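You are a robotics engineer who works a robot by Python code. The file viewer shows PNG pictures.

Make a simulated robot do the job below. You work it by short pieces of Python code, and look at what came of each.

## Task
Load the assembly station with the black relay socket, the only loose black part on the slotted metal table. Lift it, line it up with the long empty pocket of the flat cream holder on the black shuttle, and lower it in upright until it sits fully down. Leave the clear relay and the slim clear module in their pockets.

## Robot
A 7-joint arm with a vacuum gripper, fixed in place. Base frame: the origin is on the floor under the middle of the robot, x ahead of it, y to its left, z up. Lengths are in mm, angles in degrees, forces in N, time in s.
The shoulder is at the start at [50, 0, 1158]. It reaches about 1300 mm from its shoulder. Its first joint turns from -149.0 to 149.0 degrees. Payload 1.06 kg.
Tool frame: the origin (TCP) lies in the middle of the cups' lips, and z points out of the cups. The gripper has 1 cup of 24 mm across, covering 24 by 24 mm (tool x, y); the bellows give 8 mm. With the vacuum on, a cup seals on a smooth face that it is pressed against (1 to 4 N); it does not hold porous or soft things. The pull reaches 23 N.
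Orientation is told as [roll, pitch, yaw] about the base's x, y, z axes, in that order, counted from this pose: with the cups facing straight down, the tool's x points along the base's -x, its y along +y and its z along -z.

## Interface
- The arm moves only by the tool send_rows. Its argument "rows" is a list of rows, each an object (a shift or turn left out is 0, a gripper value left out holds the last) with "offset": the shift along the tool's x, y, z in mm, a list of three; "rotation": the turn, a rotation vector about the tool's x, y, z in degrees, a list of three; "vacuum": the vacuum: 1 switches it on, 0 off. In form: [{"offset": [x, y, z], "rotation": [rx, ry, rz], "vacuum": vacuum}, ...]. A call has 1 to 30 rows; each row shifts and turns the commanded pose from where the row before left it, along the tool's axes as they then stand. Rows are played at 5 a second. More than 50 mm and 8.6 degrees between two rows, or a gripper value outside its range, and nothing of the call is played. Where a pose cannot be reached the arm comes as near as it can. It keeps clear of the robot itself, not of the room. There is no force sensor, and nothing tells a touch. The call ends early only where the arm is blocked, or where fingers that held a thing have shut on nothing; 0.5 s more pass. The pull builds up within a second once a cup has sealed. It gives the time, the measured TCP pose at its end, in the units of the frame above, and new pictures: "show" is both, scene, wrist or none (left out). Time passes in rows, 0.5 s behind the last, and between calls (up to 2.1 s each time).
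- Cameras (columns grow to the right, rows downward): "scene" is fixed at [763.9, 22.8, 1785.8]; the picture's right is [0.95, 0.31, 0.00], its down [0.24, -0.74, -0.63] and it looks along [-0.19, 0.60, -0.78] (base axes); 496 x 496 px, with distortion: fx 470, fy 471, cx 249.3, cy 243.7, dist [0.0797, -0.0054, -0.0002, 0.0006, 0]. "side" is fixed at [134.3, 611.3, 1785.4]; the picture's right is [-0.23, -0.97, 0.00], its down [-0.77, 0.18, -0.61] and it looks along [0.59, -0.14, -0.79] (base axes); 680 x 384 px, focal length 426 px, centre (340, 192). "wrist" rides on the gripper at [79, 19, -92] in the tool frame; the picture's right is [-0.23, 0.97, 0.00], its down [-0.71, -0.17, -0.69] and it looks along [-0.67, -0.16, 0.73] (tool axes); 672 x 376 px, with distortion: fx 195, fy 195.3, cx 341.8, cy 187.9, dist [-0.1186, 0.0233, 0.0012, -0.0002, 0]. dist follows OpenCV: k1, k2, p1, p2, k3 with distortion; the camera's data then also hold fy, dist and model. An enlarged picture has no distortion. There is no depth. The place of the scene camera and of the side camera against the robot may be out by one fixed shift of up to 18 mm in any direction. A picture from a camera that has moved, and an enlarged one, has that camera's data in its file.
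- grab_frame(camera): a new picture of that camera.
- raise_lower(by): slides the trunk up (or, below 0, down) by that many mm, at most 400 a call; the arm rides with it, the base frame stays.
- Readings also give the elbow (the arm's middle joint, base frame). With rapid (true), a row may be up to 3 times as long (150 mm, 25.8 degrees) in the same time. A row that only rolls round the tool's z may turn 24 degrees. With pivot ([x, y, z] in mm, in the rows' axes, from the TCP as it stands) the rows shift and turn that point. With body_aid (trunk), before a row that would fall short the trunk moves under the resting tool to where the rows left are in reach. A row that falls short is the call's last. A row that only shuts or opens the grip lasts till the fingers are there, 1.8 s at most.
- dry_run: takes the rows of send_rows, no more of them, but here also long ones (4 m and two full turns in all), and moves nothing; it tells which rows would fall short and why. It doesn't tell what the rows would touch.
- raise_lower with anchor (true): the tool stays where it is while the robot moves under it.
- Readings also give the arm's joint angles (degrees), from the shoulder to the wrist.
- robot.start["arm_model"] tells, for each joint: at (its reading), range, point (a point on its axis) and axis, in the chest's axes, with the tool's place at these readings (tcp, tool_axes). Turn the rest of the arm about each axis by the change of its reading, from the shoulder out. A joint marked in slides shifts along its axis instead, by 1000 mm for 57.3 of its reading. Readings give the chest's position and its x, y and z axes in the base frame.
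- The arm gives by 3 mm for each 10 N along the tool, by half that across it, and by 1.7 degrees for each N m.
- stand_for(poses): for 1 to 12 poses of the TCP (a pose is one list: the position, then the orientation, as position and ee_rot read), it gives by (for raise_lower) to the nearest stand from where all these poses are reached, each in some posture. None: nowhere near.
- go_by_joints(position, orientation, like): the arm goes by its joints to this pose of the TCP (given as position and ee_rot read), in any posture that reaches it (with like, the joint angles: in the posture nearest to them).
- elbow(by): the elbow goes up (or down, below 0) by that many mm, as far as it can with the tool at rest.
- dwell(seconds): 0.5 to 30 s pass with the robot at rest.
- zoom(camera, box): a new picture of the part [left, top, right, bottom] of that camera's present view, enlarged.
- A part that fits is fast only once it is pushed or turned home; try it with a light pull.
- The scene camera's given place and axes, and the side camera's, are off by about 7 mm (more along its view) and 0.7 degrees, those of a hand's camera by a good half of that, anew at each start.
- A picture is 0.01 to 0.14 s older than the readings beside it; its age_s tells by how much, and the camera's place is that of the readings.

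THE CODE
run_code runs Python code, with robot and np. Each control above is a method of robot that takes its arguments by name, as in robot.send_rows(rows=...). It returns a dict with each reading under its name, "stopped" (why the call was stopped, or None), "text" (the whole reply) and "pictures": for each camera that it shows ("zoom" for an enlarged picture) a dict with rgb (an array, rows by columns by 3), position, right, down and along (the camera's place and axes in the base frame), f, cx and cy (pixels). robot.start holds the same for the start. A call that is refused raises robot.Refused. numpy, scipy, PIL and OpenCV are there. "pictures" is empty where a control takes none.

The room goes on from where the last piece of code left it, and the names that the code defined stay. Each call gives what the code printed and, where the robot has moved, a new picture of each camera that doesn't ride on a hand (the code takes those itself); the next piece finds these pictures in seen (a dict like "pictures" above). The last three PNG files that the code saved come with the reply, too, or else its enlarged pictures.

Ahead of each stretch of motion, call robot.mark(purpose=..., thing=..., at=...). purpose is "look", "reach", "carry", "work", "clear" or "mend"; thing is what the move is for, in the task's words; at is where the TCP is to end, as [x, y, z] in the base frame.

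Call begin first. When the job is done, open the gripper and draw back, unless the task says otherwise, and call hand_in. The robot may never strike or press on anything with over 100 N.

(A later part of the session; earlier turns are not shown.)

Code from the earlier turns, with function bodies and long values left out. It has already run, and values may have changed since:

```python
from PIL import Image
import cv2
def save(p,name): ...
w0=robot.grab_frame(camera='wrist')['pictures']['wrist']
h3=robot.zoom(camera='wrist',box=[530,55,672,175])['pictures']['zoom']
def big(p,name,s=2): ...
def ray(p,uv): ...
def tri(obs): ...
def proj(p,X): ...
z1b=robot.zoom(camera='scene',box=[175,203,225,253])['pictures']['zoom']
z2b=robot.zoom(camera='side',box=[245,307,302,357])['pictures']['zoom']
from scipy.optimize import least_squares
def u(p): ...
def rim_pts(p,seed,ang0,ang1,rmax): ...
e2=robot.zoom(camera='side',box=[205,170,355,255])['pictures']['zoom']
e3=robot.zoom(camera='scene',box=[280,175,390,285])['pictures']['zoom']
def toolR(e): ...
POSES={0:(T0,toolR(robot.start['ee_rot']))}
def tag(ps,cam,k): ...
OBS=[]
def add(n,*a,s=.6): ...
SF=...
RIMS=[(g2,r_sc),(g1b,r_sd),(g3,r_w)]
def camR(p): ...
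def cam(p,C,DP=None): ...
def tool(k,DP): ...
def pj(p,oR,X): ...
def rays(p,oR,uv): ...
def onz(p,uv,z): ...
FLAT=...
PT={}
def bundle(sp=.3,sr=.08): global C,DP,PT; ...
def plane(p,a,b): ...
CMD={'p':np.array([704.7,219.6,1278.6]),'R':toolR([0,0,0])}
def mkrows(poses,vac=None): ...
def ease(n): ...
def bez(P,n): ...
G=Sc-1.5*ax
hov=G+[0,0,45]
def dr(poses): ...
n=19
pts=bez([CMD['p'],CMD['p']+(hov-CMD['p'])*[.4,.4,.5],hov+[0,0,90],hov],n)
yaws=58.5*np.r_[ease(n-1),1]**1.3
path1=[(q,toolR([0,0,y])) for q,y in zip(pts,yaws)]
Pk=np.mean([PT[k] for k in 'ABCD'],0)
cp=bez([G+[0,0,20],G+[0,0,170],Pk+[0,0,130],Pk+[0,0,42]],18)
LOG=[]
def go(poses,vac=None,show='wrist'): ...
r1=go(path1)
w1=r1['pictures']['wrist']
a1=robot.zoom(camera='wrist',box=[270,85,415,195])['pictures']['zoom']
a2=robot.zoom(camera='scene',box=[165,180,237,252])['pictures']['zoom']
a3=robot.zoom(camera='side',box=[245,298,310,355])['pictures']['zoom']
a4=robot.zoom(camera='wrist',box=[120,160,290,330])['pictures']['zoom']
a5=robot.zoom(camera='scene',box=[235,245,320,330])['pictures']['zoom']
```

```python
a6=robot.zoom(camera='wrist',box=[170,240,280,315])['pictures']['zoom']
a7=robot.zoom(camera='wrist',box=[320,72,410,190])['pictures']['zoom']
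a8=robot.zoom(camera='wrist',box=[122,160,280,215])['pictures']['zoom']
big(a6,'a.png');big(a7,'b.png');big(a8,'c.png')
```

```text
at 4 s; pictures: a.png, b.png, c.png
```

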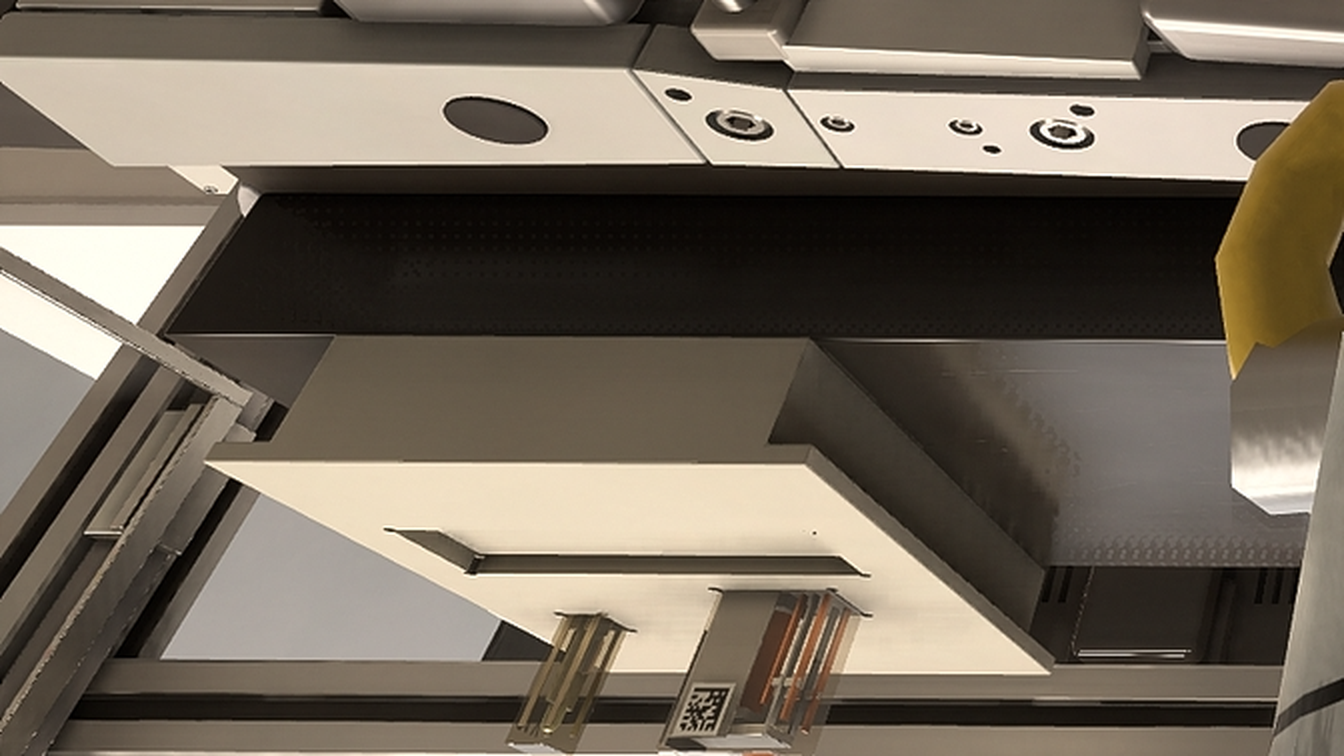

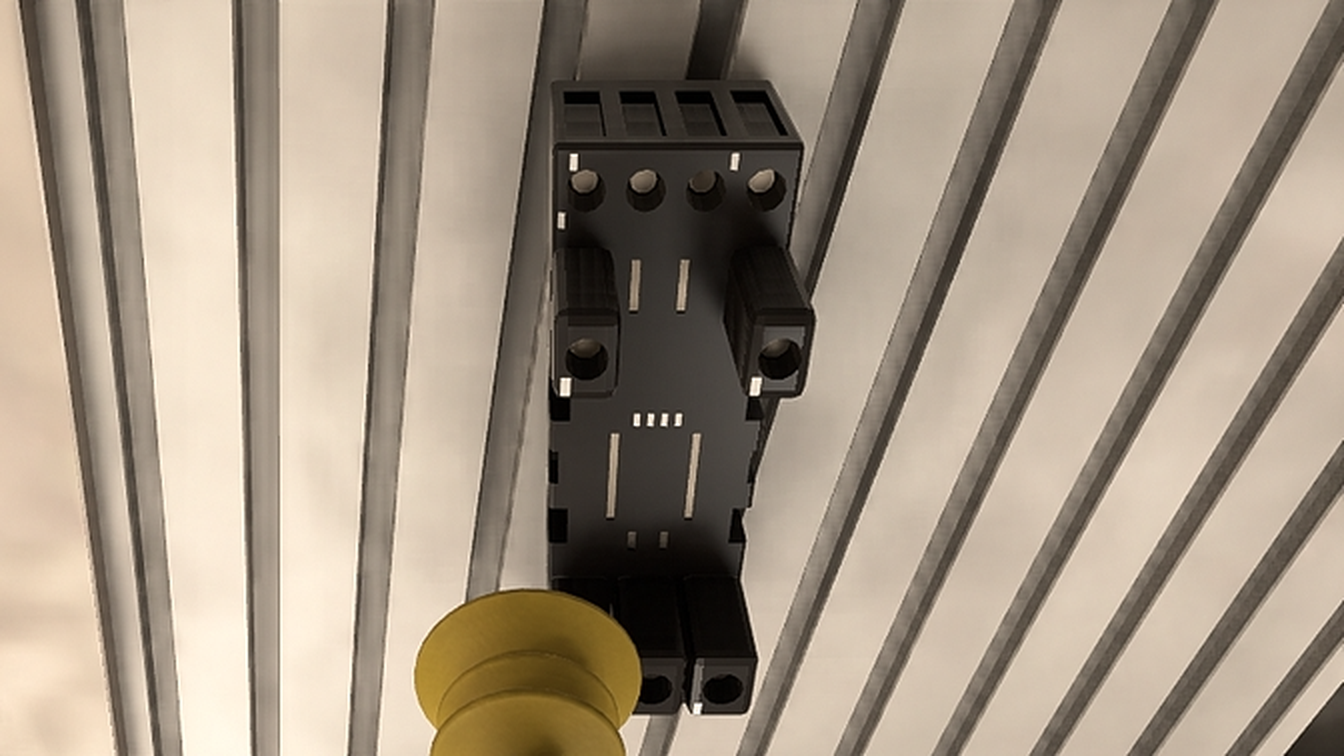

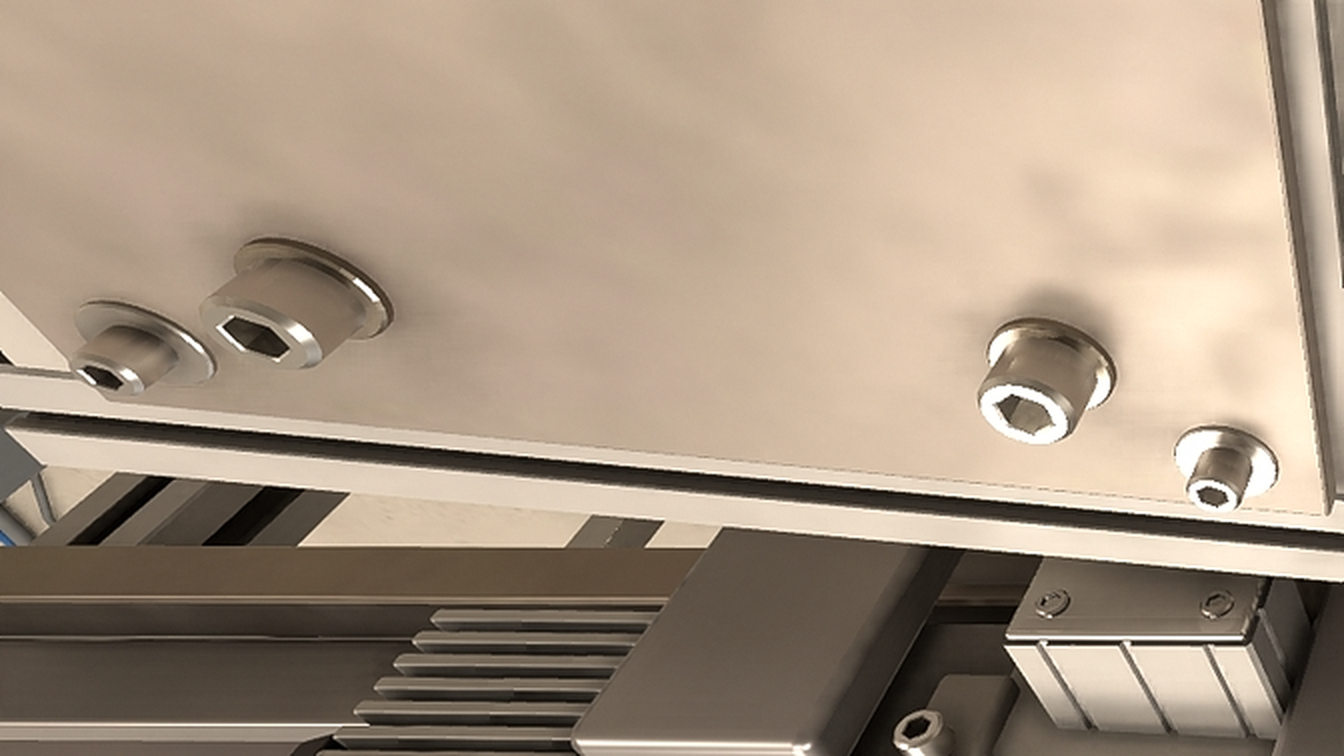

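```python
MNT=np.array([79,19,-92.])
def setpose(k,r,w):
    R=toolR(r['ee_rot']); POSES[k]=(w['position']-R@MNT,R); print(k,'cam-derived',POSES[k][0],'read',r['position'])
setpose(0,robot.start,w0);setpose(1,r1,a1)
tag([a1,a4,a6,a7,a8],'wrist',1);tag([a2,a5],'scene',1);tag([a3],'side',1)
OBS[:]=[o for o in OBS if not(o[0]=='P4' and o[1] is h3)]
for k,q in {'d4':(736,110),'d3':(801,110),'d2':(866,110),'d1':(932,109),'t2':(737,293),'t1':(945,292),'m2':(713,323),'m1':(919,322),'w4':(791,359),'w1':(836,358.5),'t3':(884,650),'m3':(857,671),'c2':(701,63),'c1':(972,62)}.items(): add(k,a1,q,s=1.2 if k[0]=='c' else .7)
add('b2',a7,(552,81),s=1.2);add('b1',a7,(770,81),z2b,(911,722),s=1.2)
for k,q in {'dot1':(496,120),'h1':(678,95),'s1':(740,124.5),'s2':(838,124),'s3':(965,127.5),'h2':(992,149.5),'s4':(1062,133),'P4':(205,461),'P1':(806,463),'P2':(1051,673)}.items(): add(k,a6,q,s=1 if k[0]=='P' else .6)
add('bolt1',a8,(100,376),a5,(674,881),s=1);add('bolt2',a8,(253,336),a5,(502,724),s=1)
add('bolt3',a8,(1023,413),a5,(269,205),s=1);add('bolt4',a8,(1213,495),a5,(324,84),s=1)
add('guard',a4,(243,317),s=2)
q2=rim_pts(a2,u((463,490)),-20,200,48);q3=rim_pts(a3,u((694,200)),-30,185,56);q1=rim_pts(a1,u((674,636)),170,365,75)
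RIMS+= [(a2,q2),(a3,q3),(a1,q1)]
def showr(L,name='a.png'):
    ims=[]
    for p,r in L:
        im=cv2.resize(p['rgb'],None,fx=2,fy=2,interpolation=cv2.INTER_CUBIC)
        for q in r: cv2.circle(im,tuple(np.round((q+.5)*2-.5).astype(int).tolist()),1,(255,0,0),-1)
        im=np.pad(im,((200,200),(200,200),(0,0)));c=(r.mean(0)*2).astype(int); ims.append(im[c[1]:c[1]+400,c[0]:c[0]+400])
    Image.fromarray(np.hstack(ims)).save(name)
showr(RIMS[3:])
SD=bundle(sp=.8,sr=.1)
for n in PT: print(n,PT[n],SD[n])
print(tool(1,DP),tool(0,DP))
```

```text
0 cam-derived [ 704.44  220.4  1278.46] read [705.1, 219.0, 1280.2]
1 cam-derived [ 450.81  648.35 1036.53] read [450.3, 649.7, 1034.8]
cost 101.8 C
 [[ -1.93 -10.53  -8.27  -0.28   0.45   0.11]
 [  7.61  -6.67   1.49  -0.02  -0.09  -0.12]
 [ -0.32   3.04  -5.08  -0.09  -0.06  -0.18]] 
shift [-0.71 -2.85  9.05] DP {0: array([-1.32,  2.78, -1.22,  0.04,  0.03,  0.06]), 1: array([ 1.34, -2.57,  1.07,  0.02, -0.09, -0.04])}
scene 0 8 rms 0.66 []
side 0 8 rms 0.58 []
wrist 0 7 rms 0.63 []
scene 0 25 rms 0.38 []
side 0 26 rms 0.44 []
wrist 0 8 rms 0.29 []
side 0 10 rms 0.5 []
scene 0 8 rms 0.34 []
wrist 0 2 rms 0.33 []
side 0 1 rms 0.35 []
side 0 2 rms 0.66 []
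scene 0 1 rms 0.11 []
wrist 1 14 rms 0.38 []
wrist 1 2 rms 0.22 []
wrist 1 10 rms 0.53 []
wrist 1 4 rms 0.47 []
scene 1 4 rms 0.32 []
wrist 1 1 rms 0.21 []
rim [(0.02, 0.15), (0.1, 0.23), (-0.03, 0.36), (0.1, 0.25), (-0.02, 0.23), (0.14, 0.23)]
A [ 815.11  722.42 1027.1 ] [1.46 1.84 1.01]
B [ 837.75  744.75 1026.97] [1.54 1.89 1.02]
C [ 902.96  680.01 1026.99] [1.58 1.88 1.03]
D [ 880.5   657.59 1027.03] [1.5  1.83 1.02]
P1 [ 773.31  702.59 1027.08] [1.35 1.78 0.99]
P2 [ 890.56  820.38 1026.83] [1.78 2.06 1.06]
P3 [ 975.97  734.86 1026.91] [1.85 2.04 1.06]
P4 [ 859.08  617.92 1026.92] [1.4  1.78 1.01]
b1 [402.18 643.13 953.35] [1.14 1.75 1.58]
b2 [423.63 621.78 953.55] [1.08 1.7  1.1 ]
blue [1215.85   33.58  885.94] [17.55  8.25 14.56]
bolt1 [705.8  498.03 968.56] [1.05 1.61 1.01]
bolt2 [669.74 516.55 972.47] [1.01 1.59 0.99]
bolt3 [598.48 610.9  972.52] [1.07 1.64 1.03]
bolt4 [599.32 644.93 968.28] [1.11 1.68 1.05]
c1 [402.18 643.08 981.26] [1.1  1.73 1.07]
c2 [423.7  621.85 981.87] [1.06 1.69 1.04]
c3 [465.49 707.17 980.97] [1.15 1.77 1.07]
c4 [486.74 685.87 981.86] [1.11 1.74 1.06]
d1 [408.42 644.02 981.49] [1.09 1.71 0.98]
d2 [413.77 638.71 981.55] [1.08 1.7  0.97]
d3 [419.06 633.44 981.52] [1.07 1.69 0.97]
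d4 [424.39 628.16 981.51] [1.06 1.68 0.97]
d5 [464.63 700.78 981.48] [1.12 1.75 0.98]
d6 [469.9  695.51 981.48] [1.11 1.74 0.98]
d7 [475.2  690.26 981.45] [1.1  1.73 0.98]
d8 [480.51 684.96 981.49] [1.1  1.72 0.97]
dot1 [769.76 622.99 985.14] [1.25 1.71 0.99]
dot2 [669.05 735.25 985.1 ] [1.28 1.8  1.01]
guard [962.8  460.37 943.02] [2.07 2.12 1.8 ]
h1 [734.82 643.97 984.93] [1.21 1.7  0.98]
h2 [712.4  696.15 984.95] [1.26 1.75 0.99]
knob [1111.79  216.86  889.36] [19.12  3.17 18.8 ]
m1 [ 420.94  653.25 1002.87] [1.08 1.71 0.95]
m2 [ 437.26  637.22 1002.83] [1.05 1.68 0.94]
m3 [ 458.73  688.78 1002.9 ] [1.1  1.73 0.95]
m4 [ 466.08  681.5  1002.77] [1.09 1.71 0.95]
m5 [ 473.63  674.14 1002.73] [1.08 1.7  0.94]
s1 [738.57 656.97 984.83] [1.24 1.72 0.99]
s2 [724.36 670.13 984.87] [1.24 1.72 0.99]
s3 [707.8  688.17 984.92] [1.24 1.74 0.99]
s4 [696.84 702.79 984.86] [1.26 1.75 0.99]
t1 [ 416.82  652.69 1002.5 ] [1.08 1.71 0.96]
t2 [ 433.04  636.77 1002.48] [1.05 1.68 0.94]
t3 [ 453.51  688.55 1002.73] [1.1  1.73 0.96]
t4 [ 460.84  681.24 1002.45] [1.09 1.72 0.96]
t5 [ 468.4   673.97 1002.74] [1.08 1.7  0.95]
w1 [436.2  660.24 981.6 ] [1.08 1.71 0.97]
w4 [440.39 656.18 981.48] [1.08 1.71 0.97]
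(array([ 452.15,  645.77, 1037.61]), array([[-0.52, -0.85,  0.  ],
       [-0.85,  0.52, -0.  ],
       [-0.  , -0.  , -1.  ]])) (array([ 703.12,  223.18, 1277.24]), array([[-1., -0., -0.],
       [-0.,  1.,  0.],
       [ 0.,  0., -1.]]))
at 4 s; pictures: a.png
```

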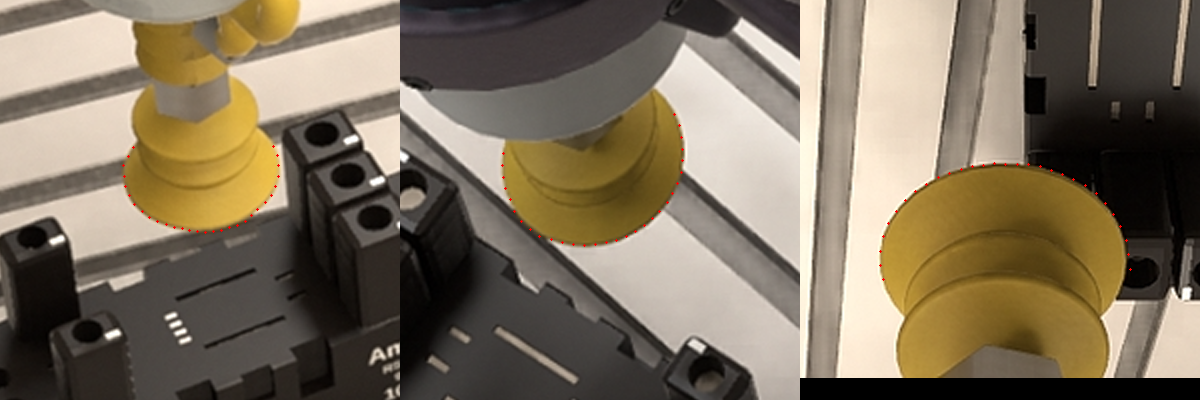

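```python
def bundle(sp=.8,sr=.1,verbose=True):
    global C,DP,PT,RR
    names=sorted({o[0] for o in OBS}); names=[n for n in names if sum(o[0]==n for o in OBS)>1]; ix={n:i for i,n in enumerate(names)}
    X0=np.array([PT[n] if n in PT else tri([(o[1],o[2]) for o in OBS if o[0]==n])[0] for n in names])
    ks=sorted(POSES); G={}; nr=len(RIMS)
    for o in OBS:
        if o[0] in ix: G.setdefault(id(o[1]),[]).append(o)
    G=[(g[0][1],[ix[o[0]] for o in g],np.array([o[2] for o in g]),np.array([o[3] for o in g])) for g in G.values()]
    m=18+nr
    def un(x): return x[:18].reshape(3,6),x[18:m],dict(zip(ks,x[m:m+6*len(ks)].reshape(-1,6))),x[m+6*len(ks):].reshape(-1,3)
    def res(x,parts=False):
        C,dr_,DP,X=un(x); r=[]; rr=[]
        for p,i,uv,s in G: r.append(((pj(p,cam(p,C,DP),X[i])-uv)/s[:,None]).ravel())
        for (p,q),e in zip(RIMS,dr_):
            oR=cam(p,C,DP); T,R=tool(p['k'],DP); d=rays(p,oR,q)@R; o=(oR[0]-T)@R
            P=o+d*((-.2-o[2])/d[:,2])[:,None]; rr.append((np.hypot(P[:,0],P[:,1])-12-e)/.35)
        pr=[C[:2,:3].ravel()/10,C[:2,3:].ravel()/.45,C[2,:3]/np.array([3,3,5]),C[2,3:]/.3,dr_/.5]
        for d in DP.values(): pr+=[d[:3]/sp,d[3:]/sr]
        for f in FLAT:
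            z=X[[ix[n] for n in f if n in ix],2]; pr.append((z-z.mean())/.25)
        if parts: return r,rr,pr
        return np.concatenate(r+rr+pr)
    x0=np.r_[np.zeros(m+6*len(ks)),X0.ravel()]; x0[:18]=C.ravel()
    s=least_squares(res,x0,loss='soft_l1',f_scale=1.5,x_scale='jac')
    C,RR,DP,X=un(s.x); PT=dict(zip(names,X)); cov=np.linalg.pinv(s.jac.T@s.jac); sd=un(np.sqrt(np.diag(cov)))
    r,rr,pr=res(s.x,True)
    print('cost',round(s.cost,1),'C\n',C,'\nrim dr',RR,'DP',DP)
    for (p,i,uv,sg),q in zip(G,r):
        q=q.reshape(-1,2); print(p['cam'],p['k'],len(i),'rms',round(float(np.sqrt((q**2).mean())),2),[(names[j],e.round(1).tolist()) for j,e in zip(i,q) if np.abs(e).max()>2],end='; ')
    print('\nrim',[round(float(q.std()*.35),2) for q in rr])
    return dict(zip(names,sd[3]))
SD=bundle()
for n in ['A','B','C','D','P1','P2','P3','P4','c1','c2','c3','c4','b1','b2','t1','t2','t4']: print(n,PT[n],SD[n])
Sc=np.mean([PT['d%d'%i] for i in range(1,9)],0)
ax=np.mean([PT['d%d'%i] for i in range(5,9)],0)-np.mean([PT['d%d'%i] for i in range(1,5)],0); ax[2]=0; ax/=np.linalg.norm(ax); ay=np.cross([0,0,1],ax)
RS=np.array([ax,ay,[0,0,1]]).T
print('socket',Sc,np.degrees(np.arctan2(ax[1],ax[0])),'tool',tool(1,DP)[0],'in socket frame',(tool(1,DP)[0]-Sc)@RS)
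for n in list(SF)+['b1']: print(n,(PT[n]-Sc)@RS)
print('deck feats',(onz(a1,[u(q) for q in [(719,360),(908,360),(716,455),(716,491),(891,491),(706,410),(800,528),(787,243),(767,373),(763,465),(786,499)]],Sc[2])-Sc)@RS)
```

```text
cost 58.4 C
 [[ -1.79 -10.86 -17.02  -0.29   0.48   0.11]
 [  7.68  -6.2   -6.41   0.01  -0.13  -0.08]
 [ -0.39   2.59  -6.25  -0.18  -0.05  -0.13]] 
rim dr [0.54 0.52 0.37 0.44 0.17 0.6 ] DP {0: array([-0.24,  0.43,  0.04,  0.04,  0.04,  0.03]), 1: array([ 0.26, -0.37, -0.18,  0.03, -0.07, -0.03])}
scene 0 8 rms 0.64 []; side 0 8 rms 0.59 []; wrist 0 7 rms 0.62 []; scene 0 25 rms 0.38 []; side 0 26 rms 0.44 []; wrist 0 8 rms 0.32 []; side 0 10 rms 0.53 []; scene 0 8 rms 0.35 []; wrist 0 2 rms 0.29 []; side 0 1 rms 0.3 []; side 0 2 rms 0.67 []; scene 0 1 rms 0.1 []; wrist 1 14 rms 0.36 []; wrist 1 2 rms 0.26 []; wrist 1 10 rms 0.53 []; wrist 1 4 rms 0.55 []; scene 1 4 rms 0.33 []; wrist 1 1 rms 0.22 []; 
rim [0.04, 0.1, 0.28, 0.26, 0.16, 0.18]
A [ 818.1   725.4  1025.49] [1.14 1.17 0.89]
B [ 841.02  747.97 1025.37] [1.2  1.24 0.9 ]
C [ 906.94  682.52 1025.38] [1.27 1.25 0.91]
D [ 884.21  659.86 1025.42] [1.2  1.17 0.9 ]
P1 [ 775.83  705.36 1025.47] [1.04 1.09 0.87]
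P2 [ 894.48  824.44 1025.27] [1.4  1.48 0.94]
P3 [ 980.83  737.97 1025.32] [1.51 1.47 0.94]
P4 [ 862.52  619.74 1025.29] [1.13 1.08 0.89]
c1 [400.57 645.25 979.  ] [0.85 0.9  0.94]
c2 [422.31 623.79 979.6 ] [0.82 0.85 0.92]
c3 [464.61 710.04 978.74] [0.89 0.97 0.95]
c4 [486.08 688.51 979.64] [0.86 0.93 0.93]
b1 [400.58 645.33 950.88] [0.9  0.93 1.49]
b2 [422.27 623.75 950.96] [0.83 0.87 0.98]
t1 [ 415.36  654.96 1000.48] [0.83 0.87 0.82]
t2 [ 431.75  638.86 1000.44] [0.8  0.84 0.8 ]
t4 [ 459.89  683.82 1000.45] [0.84 0.89 0.82]
socket [443.35 666.89 979.25] 45.308674158178 tool [ 451.07  647.98 1036.35] in socket frame [ -8.01 -18.79  57.1 ]
t1 [-28.17  11.51  21.23]
t2 [-28.09 -11.47  21.19]
t3 [23.7  10.62 21.49]
t4 [23.66  0.15 21.2 ]
t5 [ 23.81 -10.44  21.49]
m1 [-24.83   8.94  21.6 ]
m2 [-24.76 -14.18  21.55]
m3 [27.58  7.04 21.66]
m4 [27.57 -3.42 21.53]
m5 [ 27.65 -14.08  21.49]
d1 [-40.35  11.38  -0.02]
d2 [-40.37   3.77   0.05]
d3 [-40.4   -3.78   0.01]
d4 [-40.4  -11.37   0.  ]
d5 [40.42 11.32 -0.01]
d6 [40.38  3.79 -0.  ]
d7 [40.38 -3.76 -0.03]
d8 [ 40.34 -11.34   0.  ]
w1 [-8.94  2.94  0.1 ]
w4 [-8.88 -2.95 -0.03]
c1 [-45.47  15.2   -0.25]
c2 [-45.43 -15.35   0.35]
c3 [45.62 15.23 -0.51]
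c4 [ 45.42 -15.17   0.39]
b2 [-45.5  -15.35 -28.29]
b1 [-45.41  15.24 -28.37]
deck feats [[ -8.63 -12.57   0.  ]
 [ -8.58  12.6    0.  ]
 [  6.05 -12.65   0.  ]
 [ 12.07 -12.51   0.  ]
 [ 12.11  12.75   0.  ]
 [ -1.12 -14.18   0.  ]
 [ 18.58   0.05   0.  ]
 [-24.57  -4.47   0.  ]
 [ -6.71  -6.08   0.  ]
 [  7.7   -5.93   0.  ]
 [ 13.47  -2.32   0.  ]]
at 4 s; pictures: none, as the robot has not moved
```

```python
G=Sc-1.3*ax
off=CMD['p']-tool(1,DP)[0]; print('cmd - fit',off)
Gc=G+off
p0=CMD['p'].copy(); end=Gc-[0,0,3]
hs=np.array([54,47,38,28,19,11,5,1,-1.5,-3]); fr=np.array([.15,.5,.85,1,1,1,1,1,1,1])
Rg=toolR([0,0,58.5])
poses=[(np.r_[p0[:2]+(Gc-p0)[:2]*f,Gc[2]+h],Rg) for h,f in zip(hs,fr)]
rows=mkrows(poses)
for r in rows[6:]: r['vacuum']=1
robot.mark(purpose='reach',thing='black relay socket',at=end.round(1).tolist())
r2=robot.send_rows(rows=rows,show='wrist');CMD['p']=poses[-1][0];CMD['R']=Rg;LOG.append((dict(CMD),r2))
print(r2['text'],r2['stopped'],CMD['p'])
b1=robot.zoom(camera='wrist',box=[280,100,405,235])['pictures']['zoom']
b2=robot.zoom(camera='scene',box=[170,192,230,252])['pictures']['zoom']
b3=robot.zoom(camera='side',box=[245,302,305,357])['pictures']['zoom']
setpose(2,r2,b1);tag([b1],'wrist',2);tag([b2],'scene',2);tag([b3],'side',2)
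big(b1,'a.png');big(b2,'b.png');big(b3,'c.png')
```

```text
cmd - fit [ 0.99  1.65 -0.41]
clock: 6.6
position: [443.2, 667.6, 975.5]
ee_rot: [-0.1, 0.0, 58.5]
joint angles: [-59.5, 90.8, 8.5, 8.5, -0.2, -90.9, 1.1]
elbow: [393.8, 583.1, 1166.7]
joints allow a turn about the tool's z of: [170.0, -170.0]
trunk travel left (down, up): [-653.0, 57.0]
chest position: [0.2, 0.2, 1157.5]
chest axes: [[1.0, 0.0, 0.0], [0.0, 1.0, -0.0001], [0.0, 0.0001, 1.0]] None [443.42 667.61 975.84]
2 cam-derived [443.61 667.65 975.73] read [443.2, 667.6, 975.5]
at 7 s; pictures: scene, side, a.png, b.png, c.png
```

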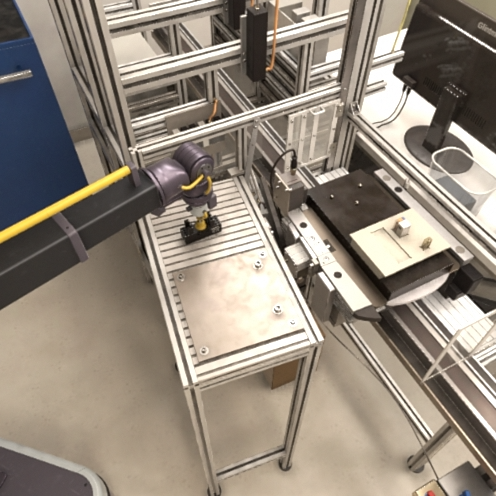

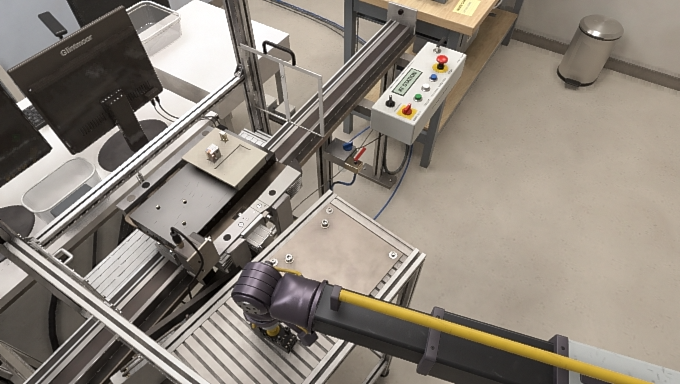

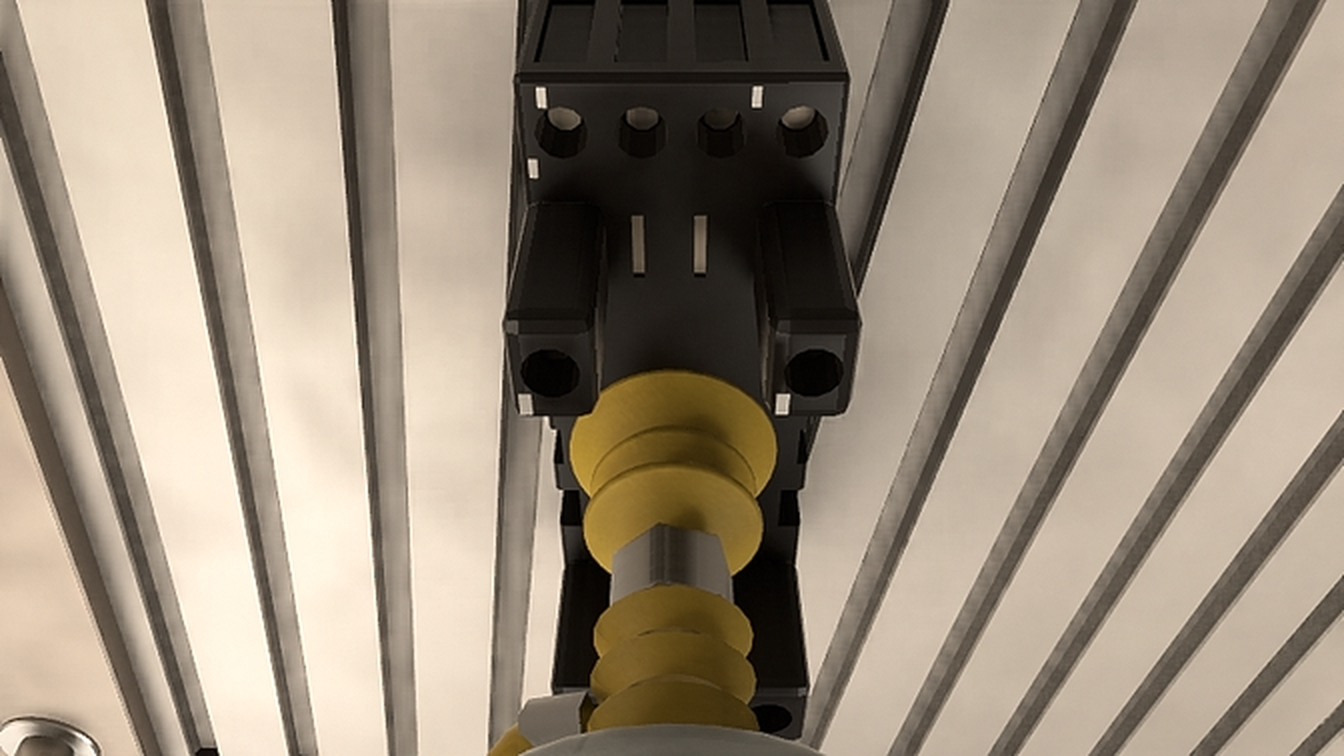

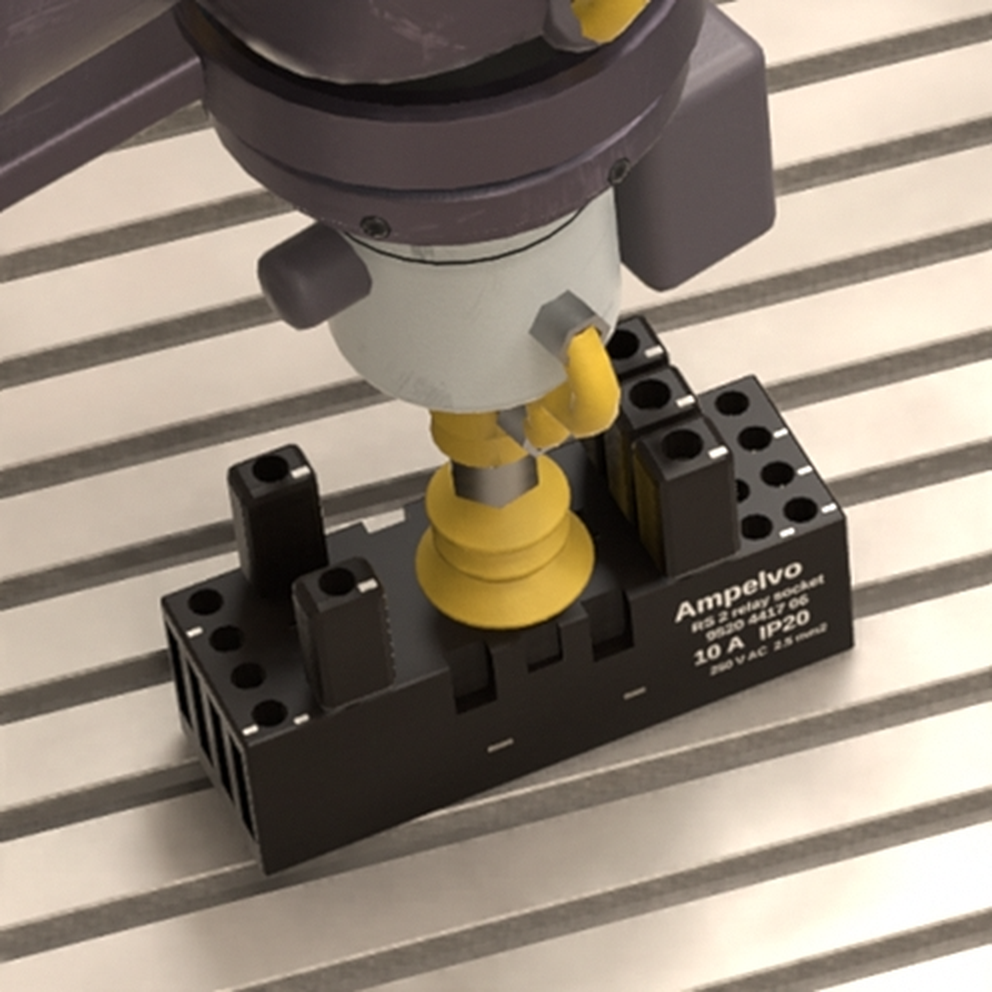

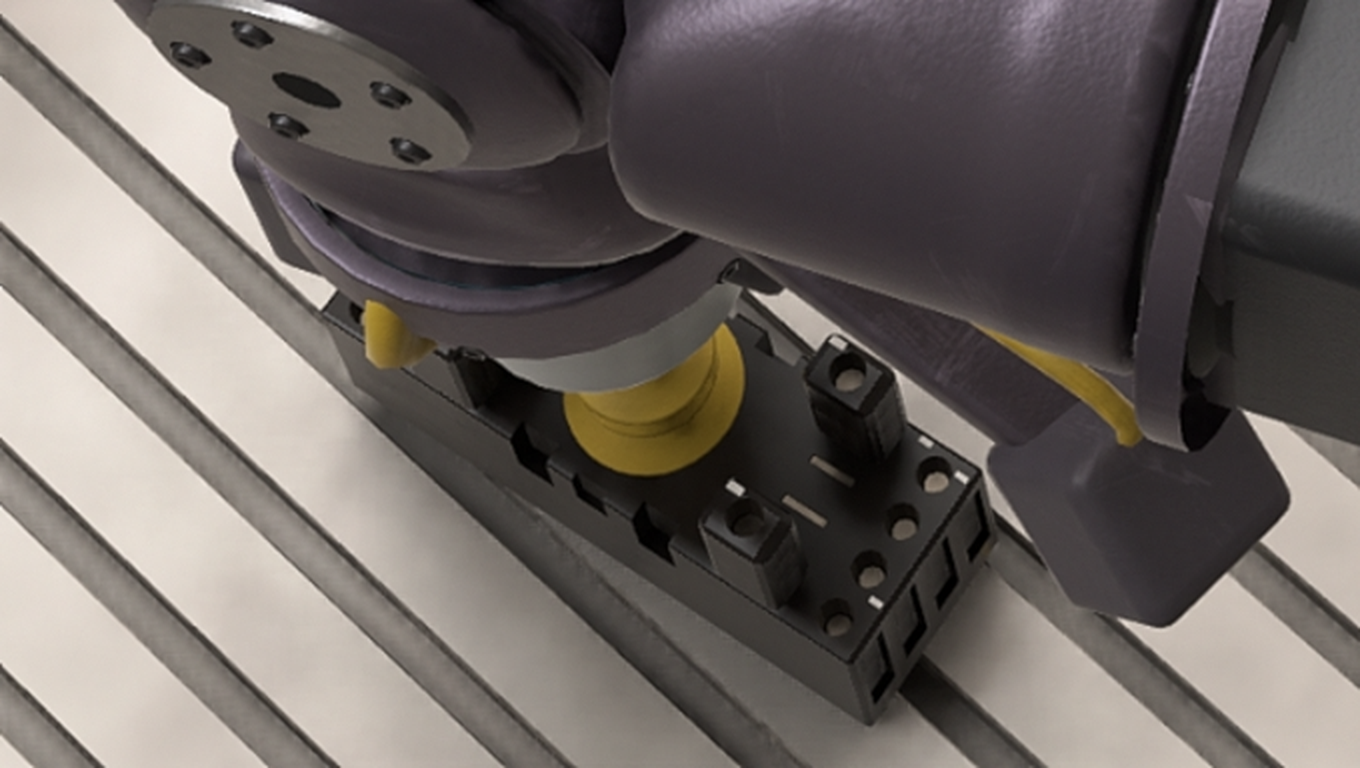

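```python
def blob(p,q,r=7,sign=1):
    g=p['rgb'].astype(float).mean(2)*sign; q=np.array(q,float)
    for _ in range(3):
        x,y=np.round(q).astype(int); W=g[y-r:y+r+1,x-r:x+r+1]; lo=np.median(W); hi=np.sort(W.ravel())[-3]
        w=np.clip((W-lo)/(hi-lo)-.3,0,.5); yy,xx=np.mgrid[y-r:y+r+1,x-r:x+r+1]; q=np.array([(w*xx).sum(),(w*yy).sum()])/w.sum()
    return q
for n in ['m1','m2','m3','m4','m5']:
    q=pj(b2,cam(b2,C,DP),PT[n])[0]; print(n,q,blob(b2,q)-q)
for k,q in {'d4':(561,131),'d3':(641,131),'d2':(722,131),'d1':(802,131),'t2':(550,373),'t1':(813,373),'m2':(526,404),'m1':(782,404),'t3':(771,719),'c2':(514,76),'c1':(850,76)}.items(): add(k,b1,q,s=1.5 if k[0]=='c' else .8)
add('n1',b1,(542,97),a1,(722,80),z1b,(202,658),z2b,(1012,447)); add('n2',b1,(757,97),a1,(897,79),z1b,(135,540),z2b,(918,584)); add('n3',b1,(533,168),a1,(709.5,143),z1b,(263,645),z2b,(973,409))
SD=bundle()
def sock():
    global Sc,RS
    Sc=np.mean([PT['d%d'%i] for i in range(1,9)],0)
    ax=np.mean([PT['d%d'%i] for i in range(5,9)],0)-np.mean([PT['d%d'%i] for i in range(1,5)],0); ax[2]=0; ax/=np.linalg.norm(ax)
    RS=np.array([ax,np.cross([0,0,1],ax),[0,0,1]]).T; print('socket',Sc,np.degrees(np.arctan2(ax[1],ax[0])))
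sock(); print('tool in socket',(tool(2,DP)[0]-Sc)@RS)
qq=rim_pts(b1,u((674,450)),160,380,64)
oR=cam(b1,C,DP);T,R=tool(2,DP);d=rays(b1,oR,qq)@R;o=(oR[0]-T)@R
def f(x):
    P=o+d*((x[0]-o[2])/d[:,2])[:,None];return np.hypot(P[:,0],P[:,1])-x[1]
print('rim z, r',least_squares(f,[0,12],loss='soft_l1',f_scale=.1).x)
for n in 'ABCD': print(n,PT[n])
k1=robot.zoom(camera='scene',box=[365,215,420,270])['pictures']['zoom']
k2=robot.zoom(camera='side',box=[205,138,258,180])['pictures']['zoom']
tag([k1],'scene',2);tag([k2],'side',2)
big(k1,'a.png',3);big(k2,'b.png',3)
```

```text
m1 [150.2  235.79] [ 4.79 -3.73]
m2 [183.87 292.49] [-0.62 -0.19]
m3 [326.53 175.24] [ 6.55 -4.13]
m4 [342.3  200.39] [ 4.73 -6.43]
m5 [358.78 225.95] [-0.33 -0.28]
cost 64.9 C
 [[ -1.9  -10.74 -17.25  -0.28   0.5    0.12]
 [  7.09  -6.52  -7.45  -0.02  -0.11  -0.06]
 [ -0.35   2.6   -6.52  -0.18  -0.07  -0.14]] 
rim dr [0.55 0.53 0.4  0.45 0.19 0.63] DP {0: array([-0.19,  0.37,  0.02,  0.04,  0.04,  0.03]), 1: array([ 0.17,  0.28, -0.71,  0.04, -0.06, -0.03]), 2: array([ 0.03, -0.66,  0.48, -0.01, -0.01,  0.01])}
scene 0 8 rms 0.64 []; side 0 8 rms 0.59 []; wrist 0 7 rms 0.64 []; scene 0 28 rms 0.44 []; side 0 29 rms 0.48 []; wrist 0 8 rms 0.31 []; side 0 10 rms 0.51 []; scene 0 8 rms 0.33 []; wrist 0 2 rms 0.22 []; side 0 1 rms 0.22 []; side 0 2 rms 0.65 []; scene 0 1 rms 0.09 []; wrist 1 17 rms 0.37 []; wrist 1 2 rms 0.28 []; wrist 1 10 rms 0.54 []; wrist 1 4 rms 0.56 []; scene 1 4 rms 0.36 []; wrist 1 1 rms 0.23 []; wrist 2 14 rms 0.4 []; 
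rim [0.04, 0.1, 0.28, 0.26, 0.16, 0.19]
socket [443.25 667.58 978.61] 45.30448059336581
tool in socket [-0.14 -0.7  -2.4 ]
rim z, r [-2.29 12.73]
A [ 818.42  725.97 1025.04]
B [ 841.37  748.56 1024.92]
C [ 907.32  682.99 1024.93]
D [ 884.56  660.31 1024.97]
at 7 s; pictures: a.png
```

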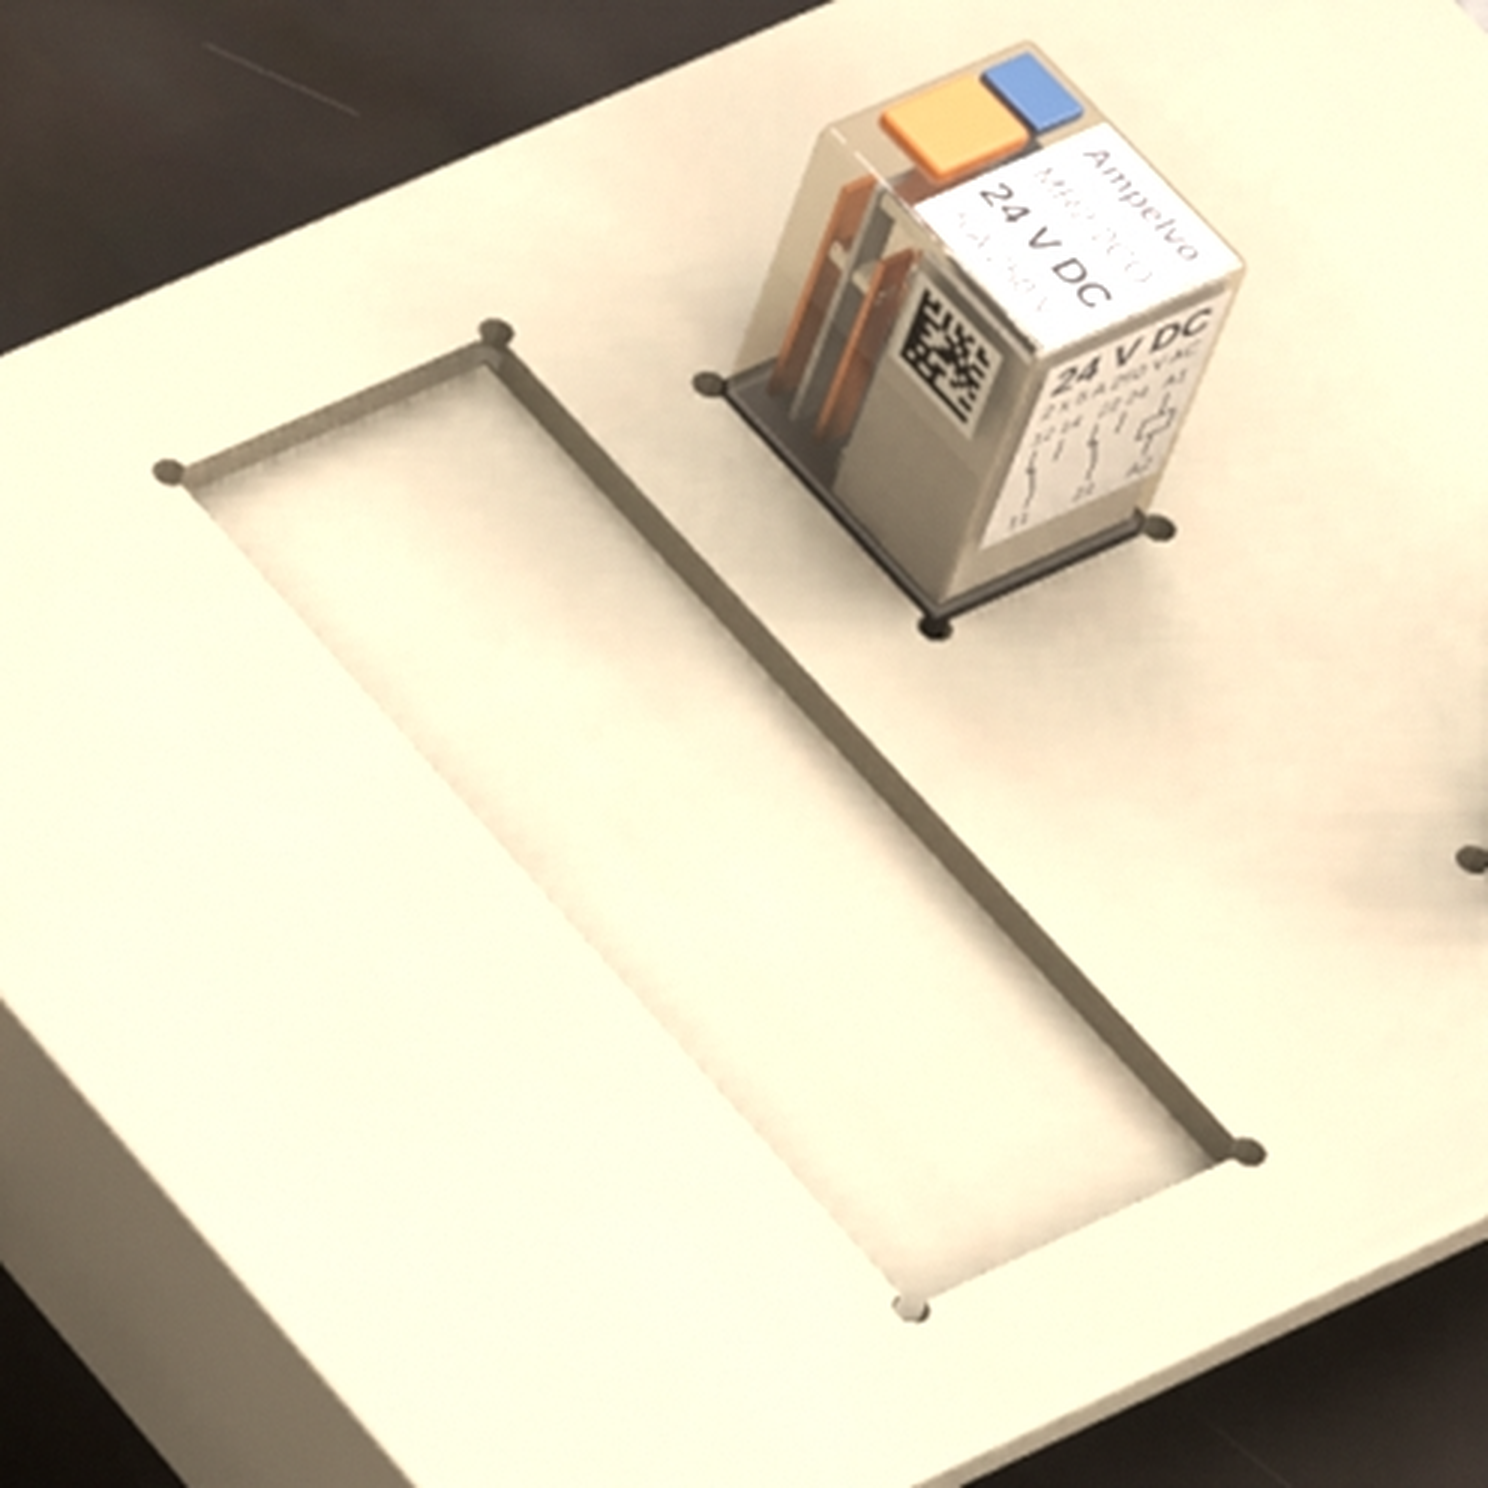

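```python
def pocket():
    global Pk,RP
    Pk=np.mean([PT[k] for k in 'ABCD'],0); a=PT['C']+PT['D']-PT['A']-PT['B']; a[2]=0;a/=np.linalg.norm(a); RP=np.array([a,np.cross([0,0,1],a),[0,0,1]]).T
    print('pocket',Pk,np.degrees(np.arctan2(a[1],a[0])))
pocket()
def rect(p,z,x0=-55,x1=55,y0=-25,y1=25,s=12,O=None,R=None):
    O=Pk if O is None else O;R=RP if R is None else R
    xs=np.arange(x0,x1,1/s);ys=np.arange(y1,y0,-1/s);X,Y=np.meshgrid(xs,ys)
    uv=pj(p,cam(p,C,DP),O+np.c_[X.ravel(),Y.ravel(),np.full(X.size,z)]@R.T).astype(np.float32)
    return cv2.remap(p['rgb'],uv[:,0].reshape(X.shape),uv[:,1].reshape(X.shape),cv2.INTER_CUBIC),xs,ys
ims=[]
for p in (k1,k2):
    im,xs,ys=rect(p,0);ims.append(im);g=im.astype(float).mean(2)
    for xa,xb in ((-40,-20),(-10,10),(20,40)):
        pr=np.gradient(g[:,(xs>xa)&(xs<xb)].mean(1))
        out=[]
        for lo,hi in ((14,17.5),(9,14),(-17.5,-14)):
            m=(ys>lo)&(ys<hi);i=np.argmax(np.abs(pr)*m);out.append((round(ys[i],2),round(pr[i],1)))
        print(p['cam'],'x',xa,xb,np.array(out).tolist())
    pr=np.gradient(g[(ys>-10)&(ys<8)].mean(0));out=[]
    for lo,hi in ((-48,-45),(-45,-41),(41,45),(45,48)):
        m=(xs>lo)&(xs<hi);i=np.argmax(np.abs(pr)*m);out.append((round(xs[i],2),round(pr[i],1)))
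    print(np.array(out).tolist())
Image.fromarray(np.vstack(ims)).save('a.png');big(k2,'b.png')
for n in 'ABCD': print(n,(PT[n]-Pk)@RP)
```

```text
pocket [ 862.92  704.46 1024.97] -44.81187444333287
scene x -40 -20 [[16.25, -21.1], [13.42, 11.9], [-15.92, 2.6]]
scene x -10 10 [[16.25, -25.5], [13.42, 11.7], [-15.92, 2.3]]
scene x 20 40 [[16.25, -28.7], [13.42, 12.0], [-15.92, 2.6]]
[[-46.58, -21.2], [-44.33, 6.8], [44.25, -0.9], [46.17, 7.7]]
side x -40 -20 [[16.08, -15.3], [13.08, 8.6], [-16.17, 2.8]]
side x -10 10 [[16.08, -18.5], [13.0, 8.9], [-16.17, 2.9]]
side x 20 40 [[16.0, -19.9], [13.0, 8.6], [-16.25, 2.7]]
[[-46.42, -5.1], [-44.83, 0.4], [44.0, -8.2], [46.5, 18.2]]
A [-46.73 -16.1    0.07]
B [-46.37  16.1   -0.05]
C [46.63 16.06 -0.04]
D [ 46.47 -16.06   0.01]
at 7 s; pictures: a.png, b.png
```

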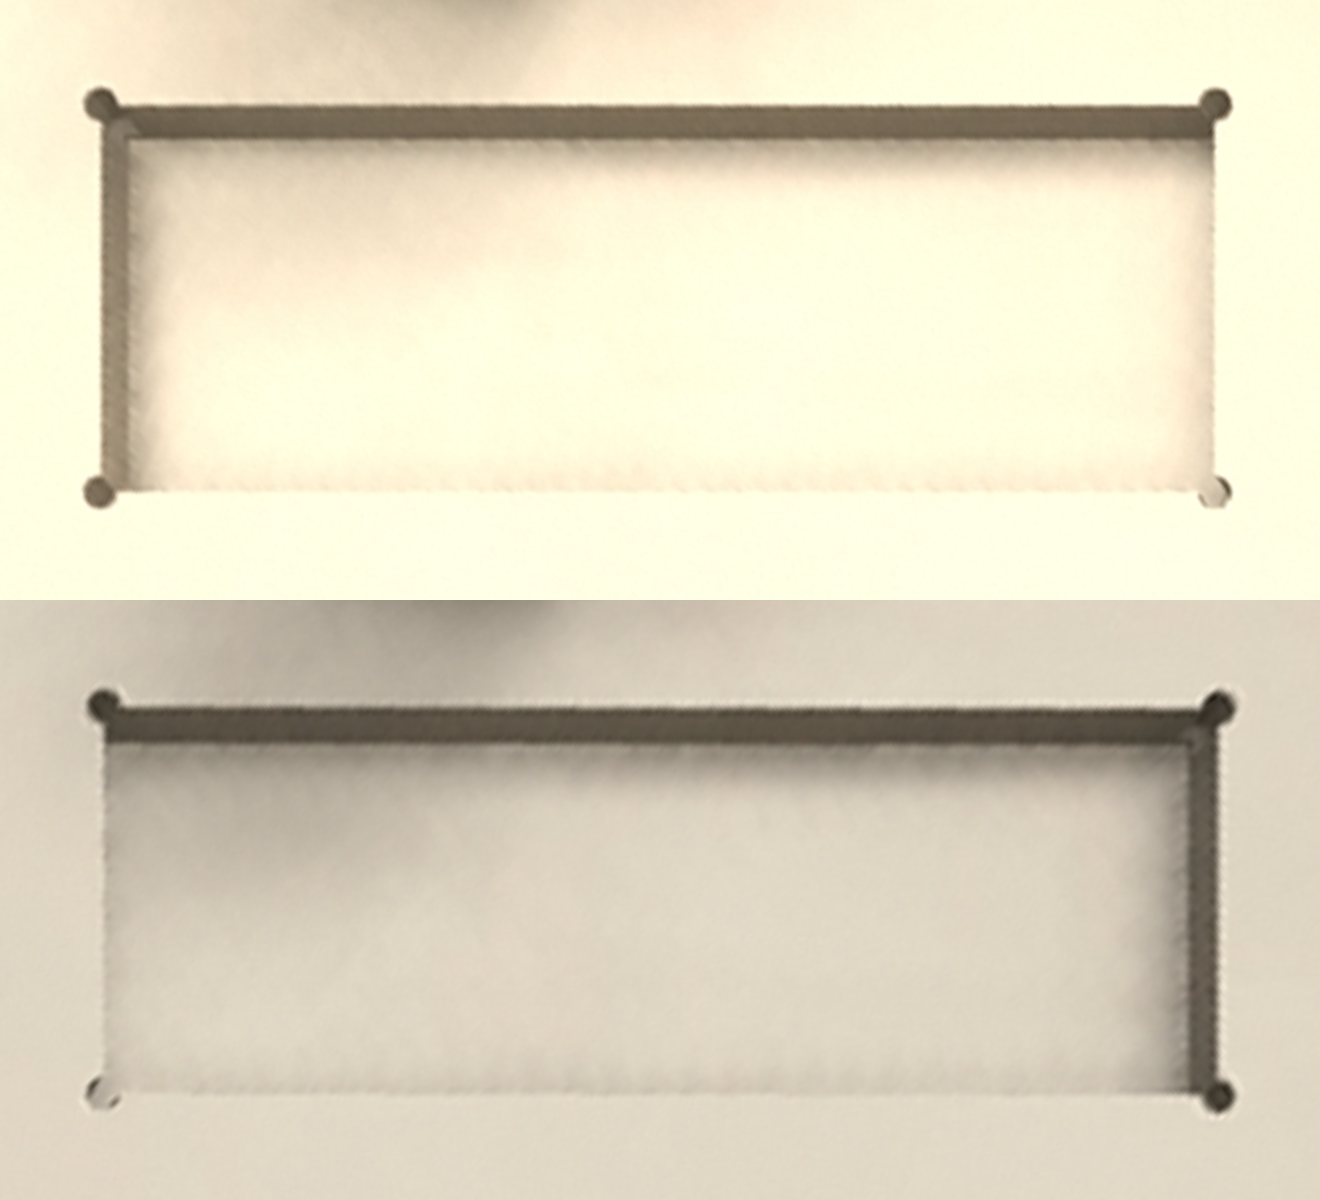

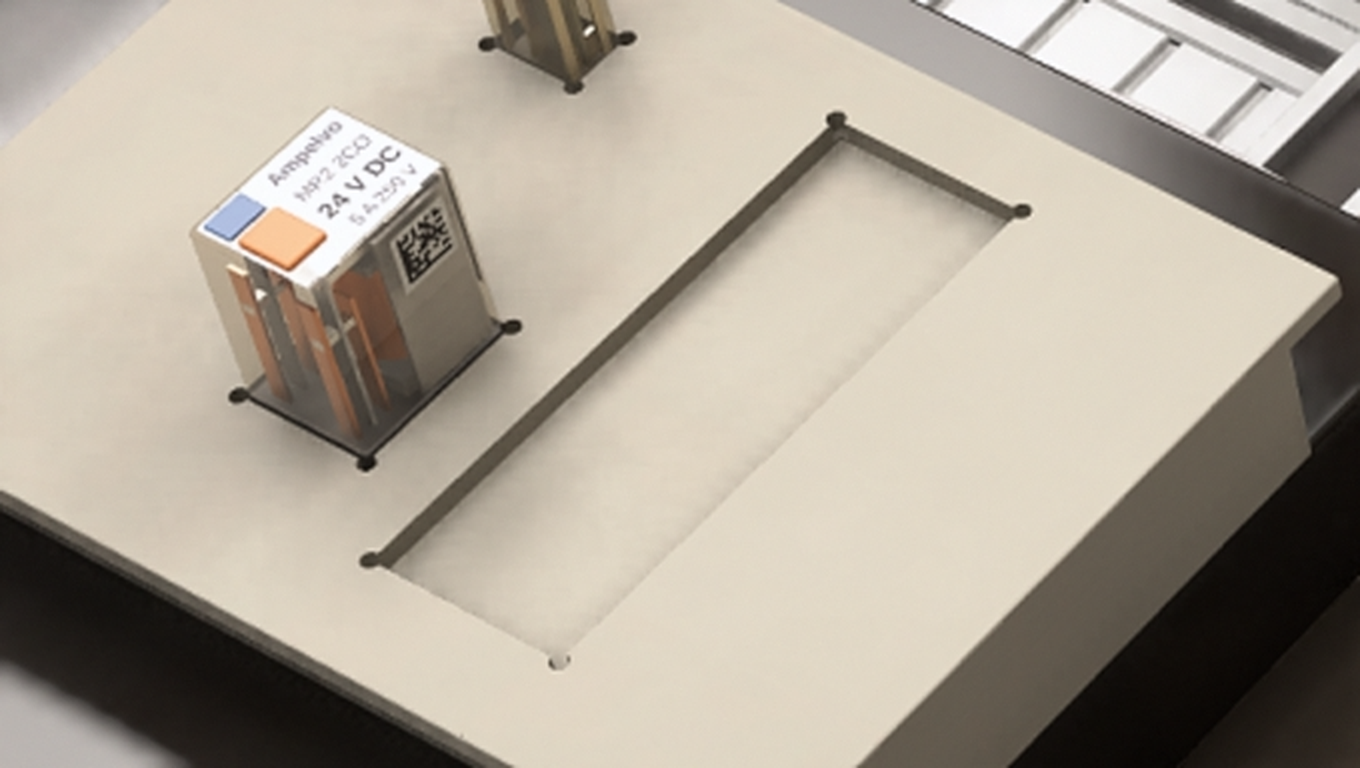

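```python
def tri2(obs):
    A=np.zeros((3,3));b=np.zeros(3)
    for p,q in obs:
        oR=cam(p,C,DP);d=rays(p,oR,q)[0];d/=np.linalg.norm(d);M=np.eye(3)-np.outer(d,d);A+=M;b+=M@oR[0]
    return np.linalg.solve(A,b)
print('sensor plate corner',tri2([(e3,u((90,137))),(e2,u((47,604)))]))
robot.mark(purpose='carry',thing='black relay socket',at=[round(Pk[0],1),round(Pk[1],1),1047.0])
p0=CMD['p'].copy()
r3=go([(p0+[0,0,h],Rg) for h in (3,11,23,34,40)],vac=1)
c1=robot.zoom(camera='wrist',box=[280,100,405,235])['pictures']['zoom']
c2=robot.zoom(camera='scene',box=[165,180,235,250])['pictures']['zoom']
setpose(3,r3,c1);tag([c1],'wrist',3);tag([c2],'scene',3)
big(c1,'a.png');big(c2,'b.png')
```

```text
sensor plate corner [ 626.54  759.2  1062.97]
clock: 8.0
position: [444.4, 667.8, 1015.8]
ee_rot: [-0.1, 0.1, 58.5]
joint angles: [-59.5, 93.7, 8.5, 8.5, -0.2, -93.8, 1.0]
elbow: [394.5, 583.0, 1201.8]
joints allow a turn about the tool's z of: [170.0, -170.0]
trunk travel left (down, up): [-653.0, 57.0]
chest position: [0.2, 0.3, 1157.5]
chest axes: [[1.0, 0.0, 0.0], [0.0, 1.0, -0.0002], [0.0, 0.0002, 1.0]]
stopped None cmd [ 443.42  667.61 1015.84]
3 cam-derived [ 442.63  667.81 1014.7 ] read [444.4, 667.8, 1015.8]
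at 8 s; pictures: scene, side, a.png, b.png
```

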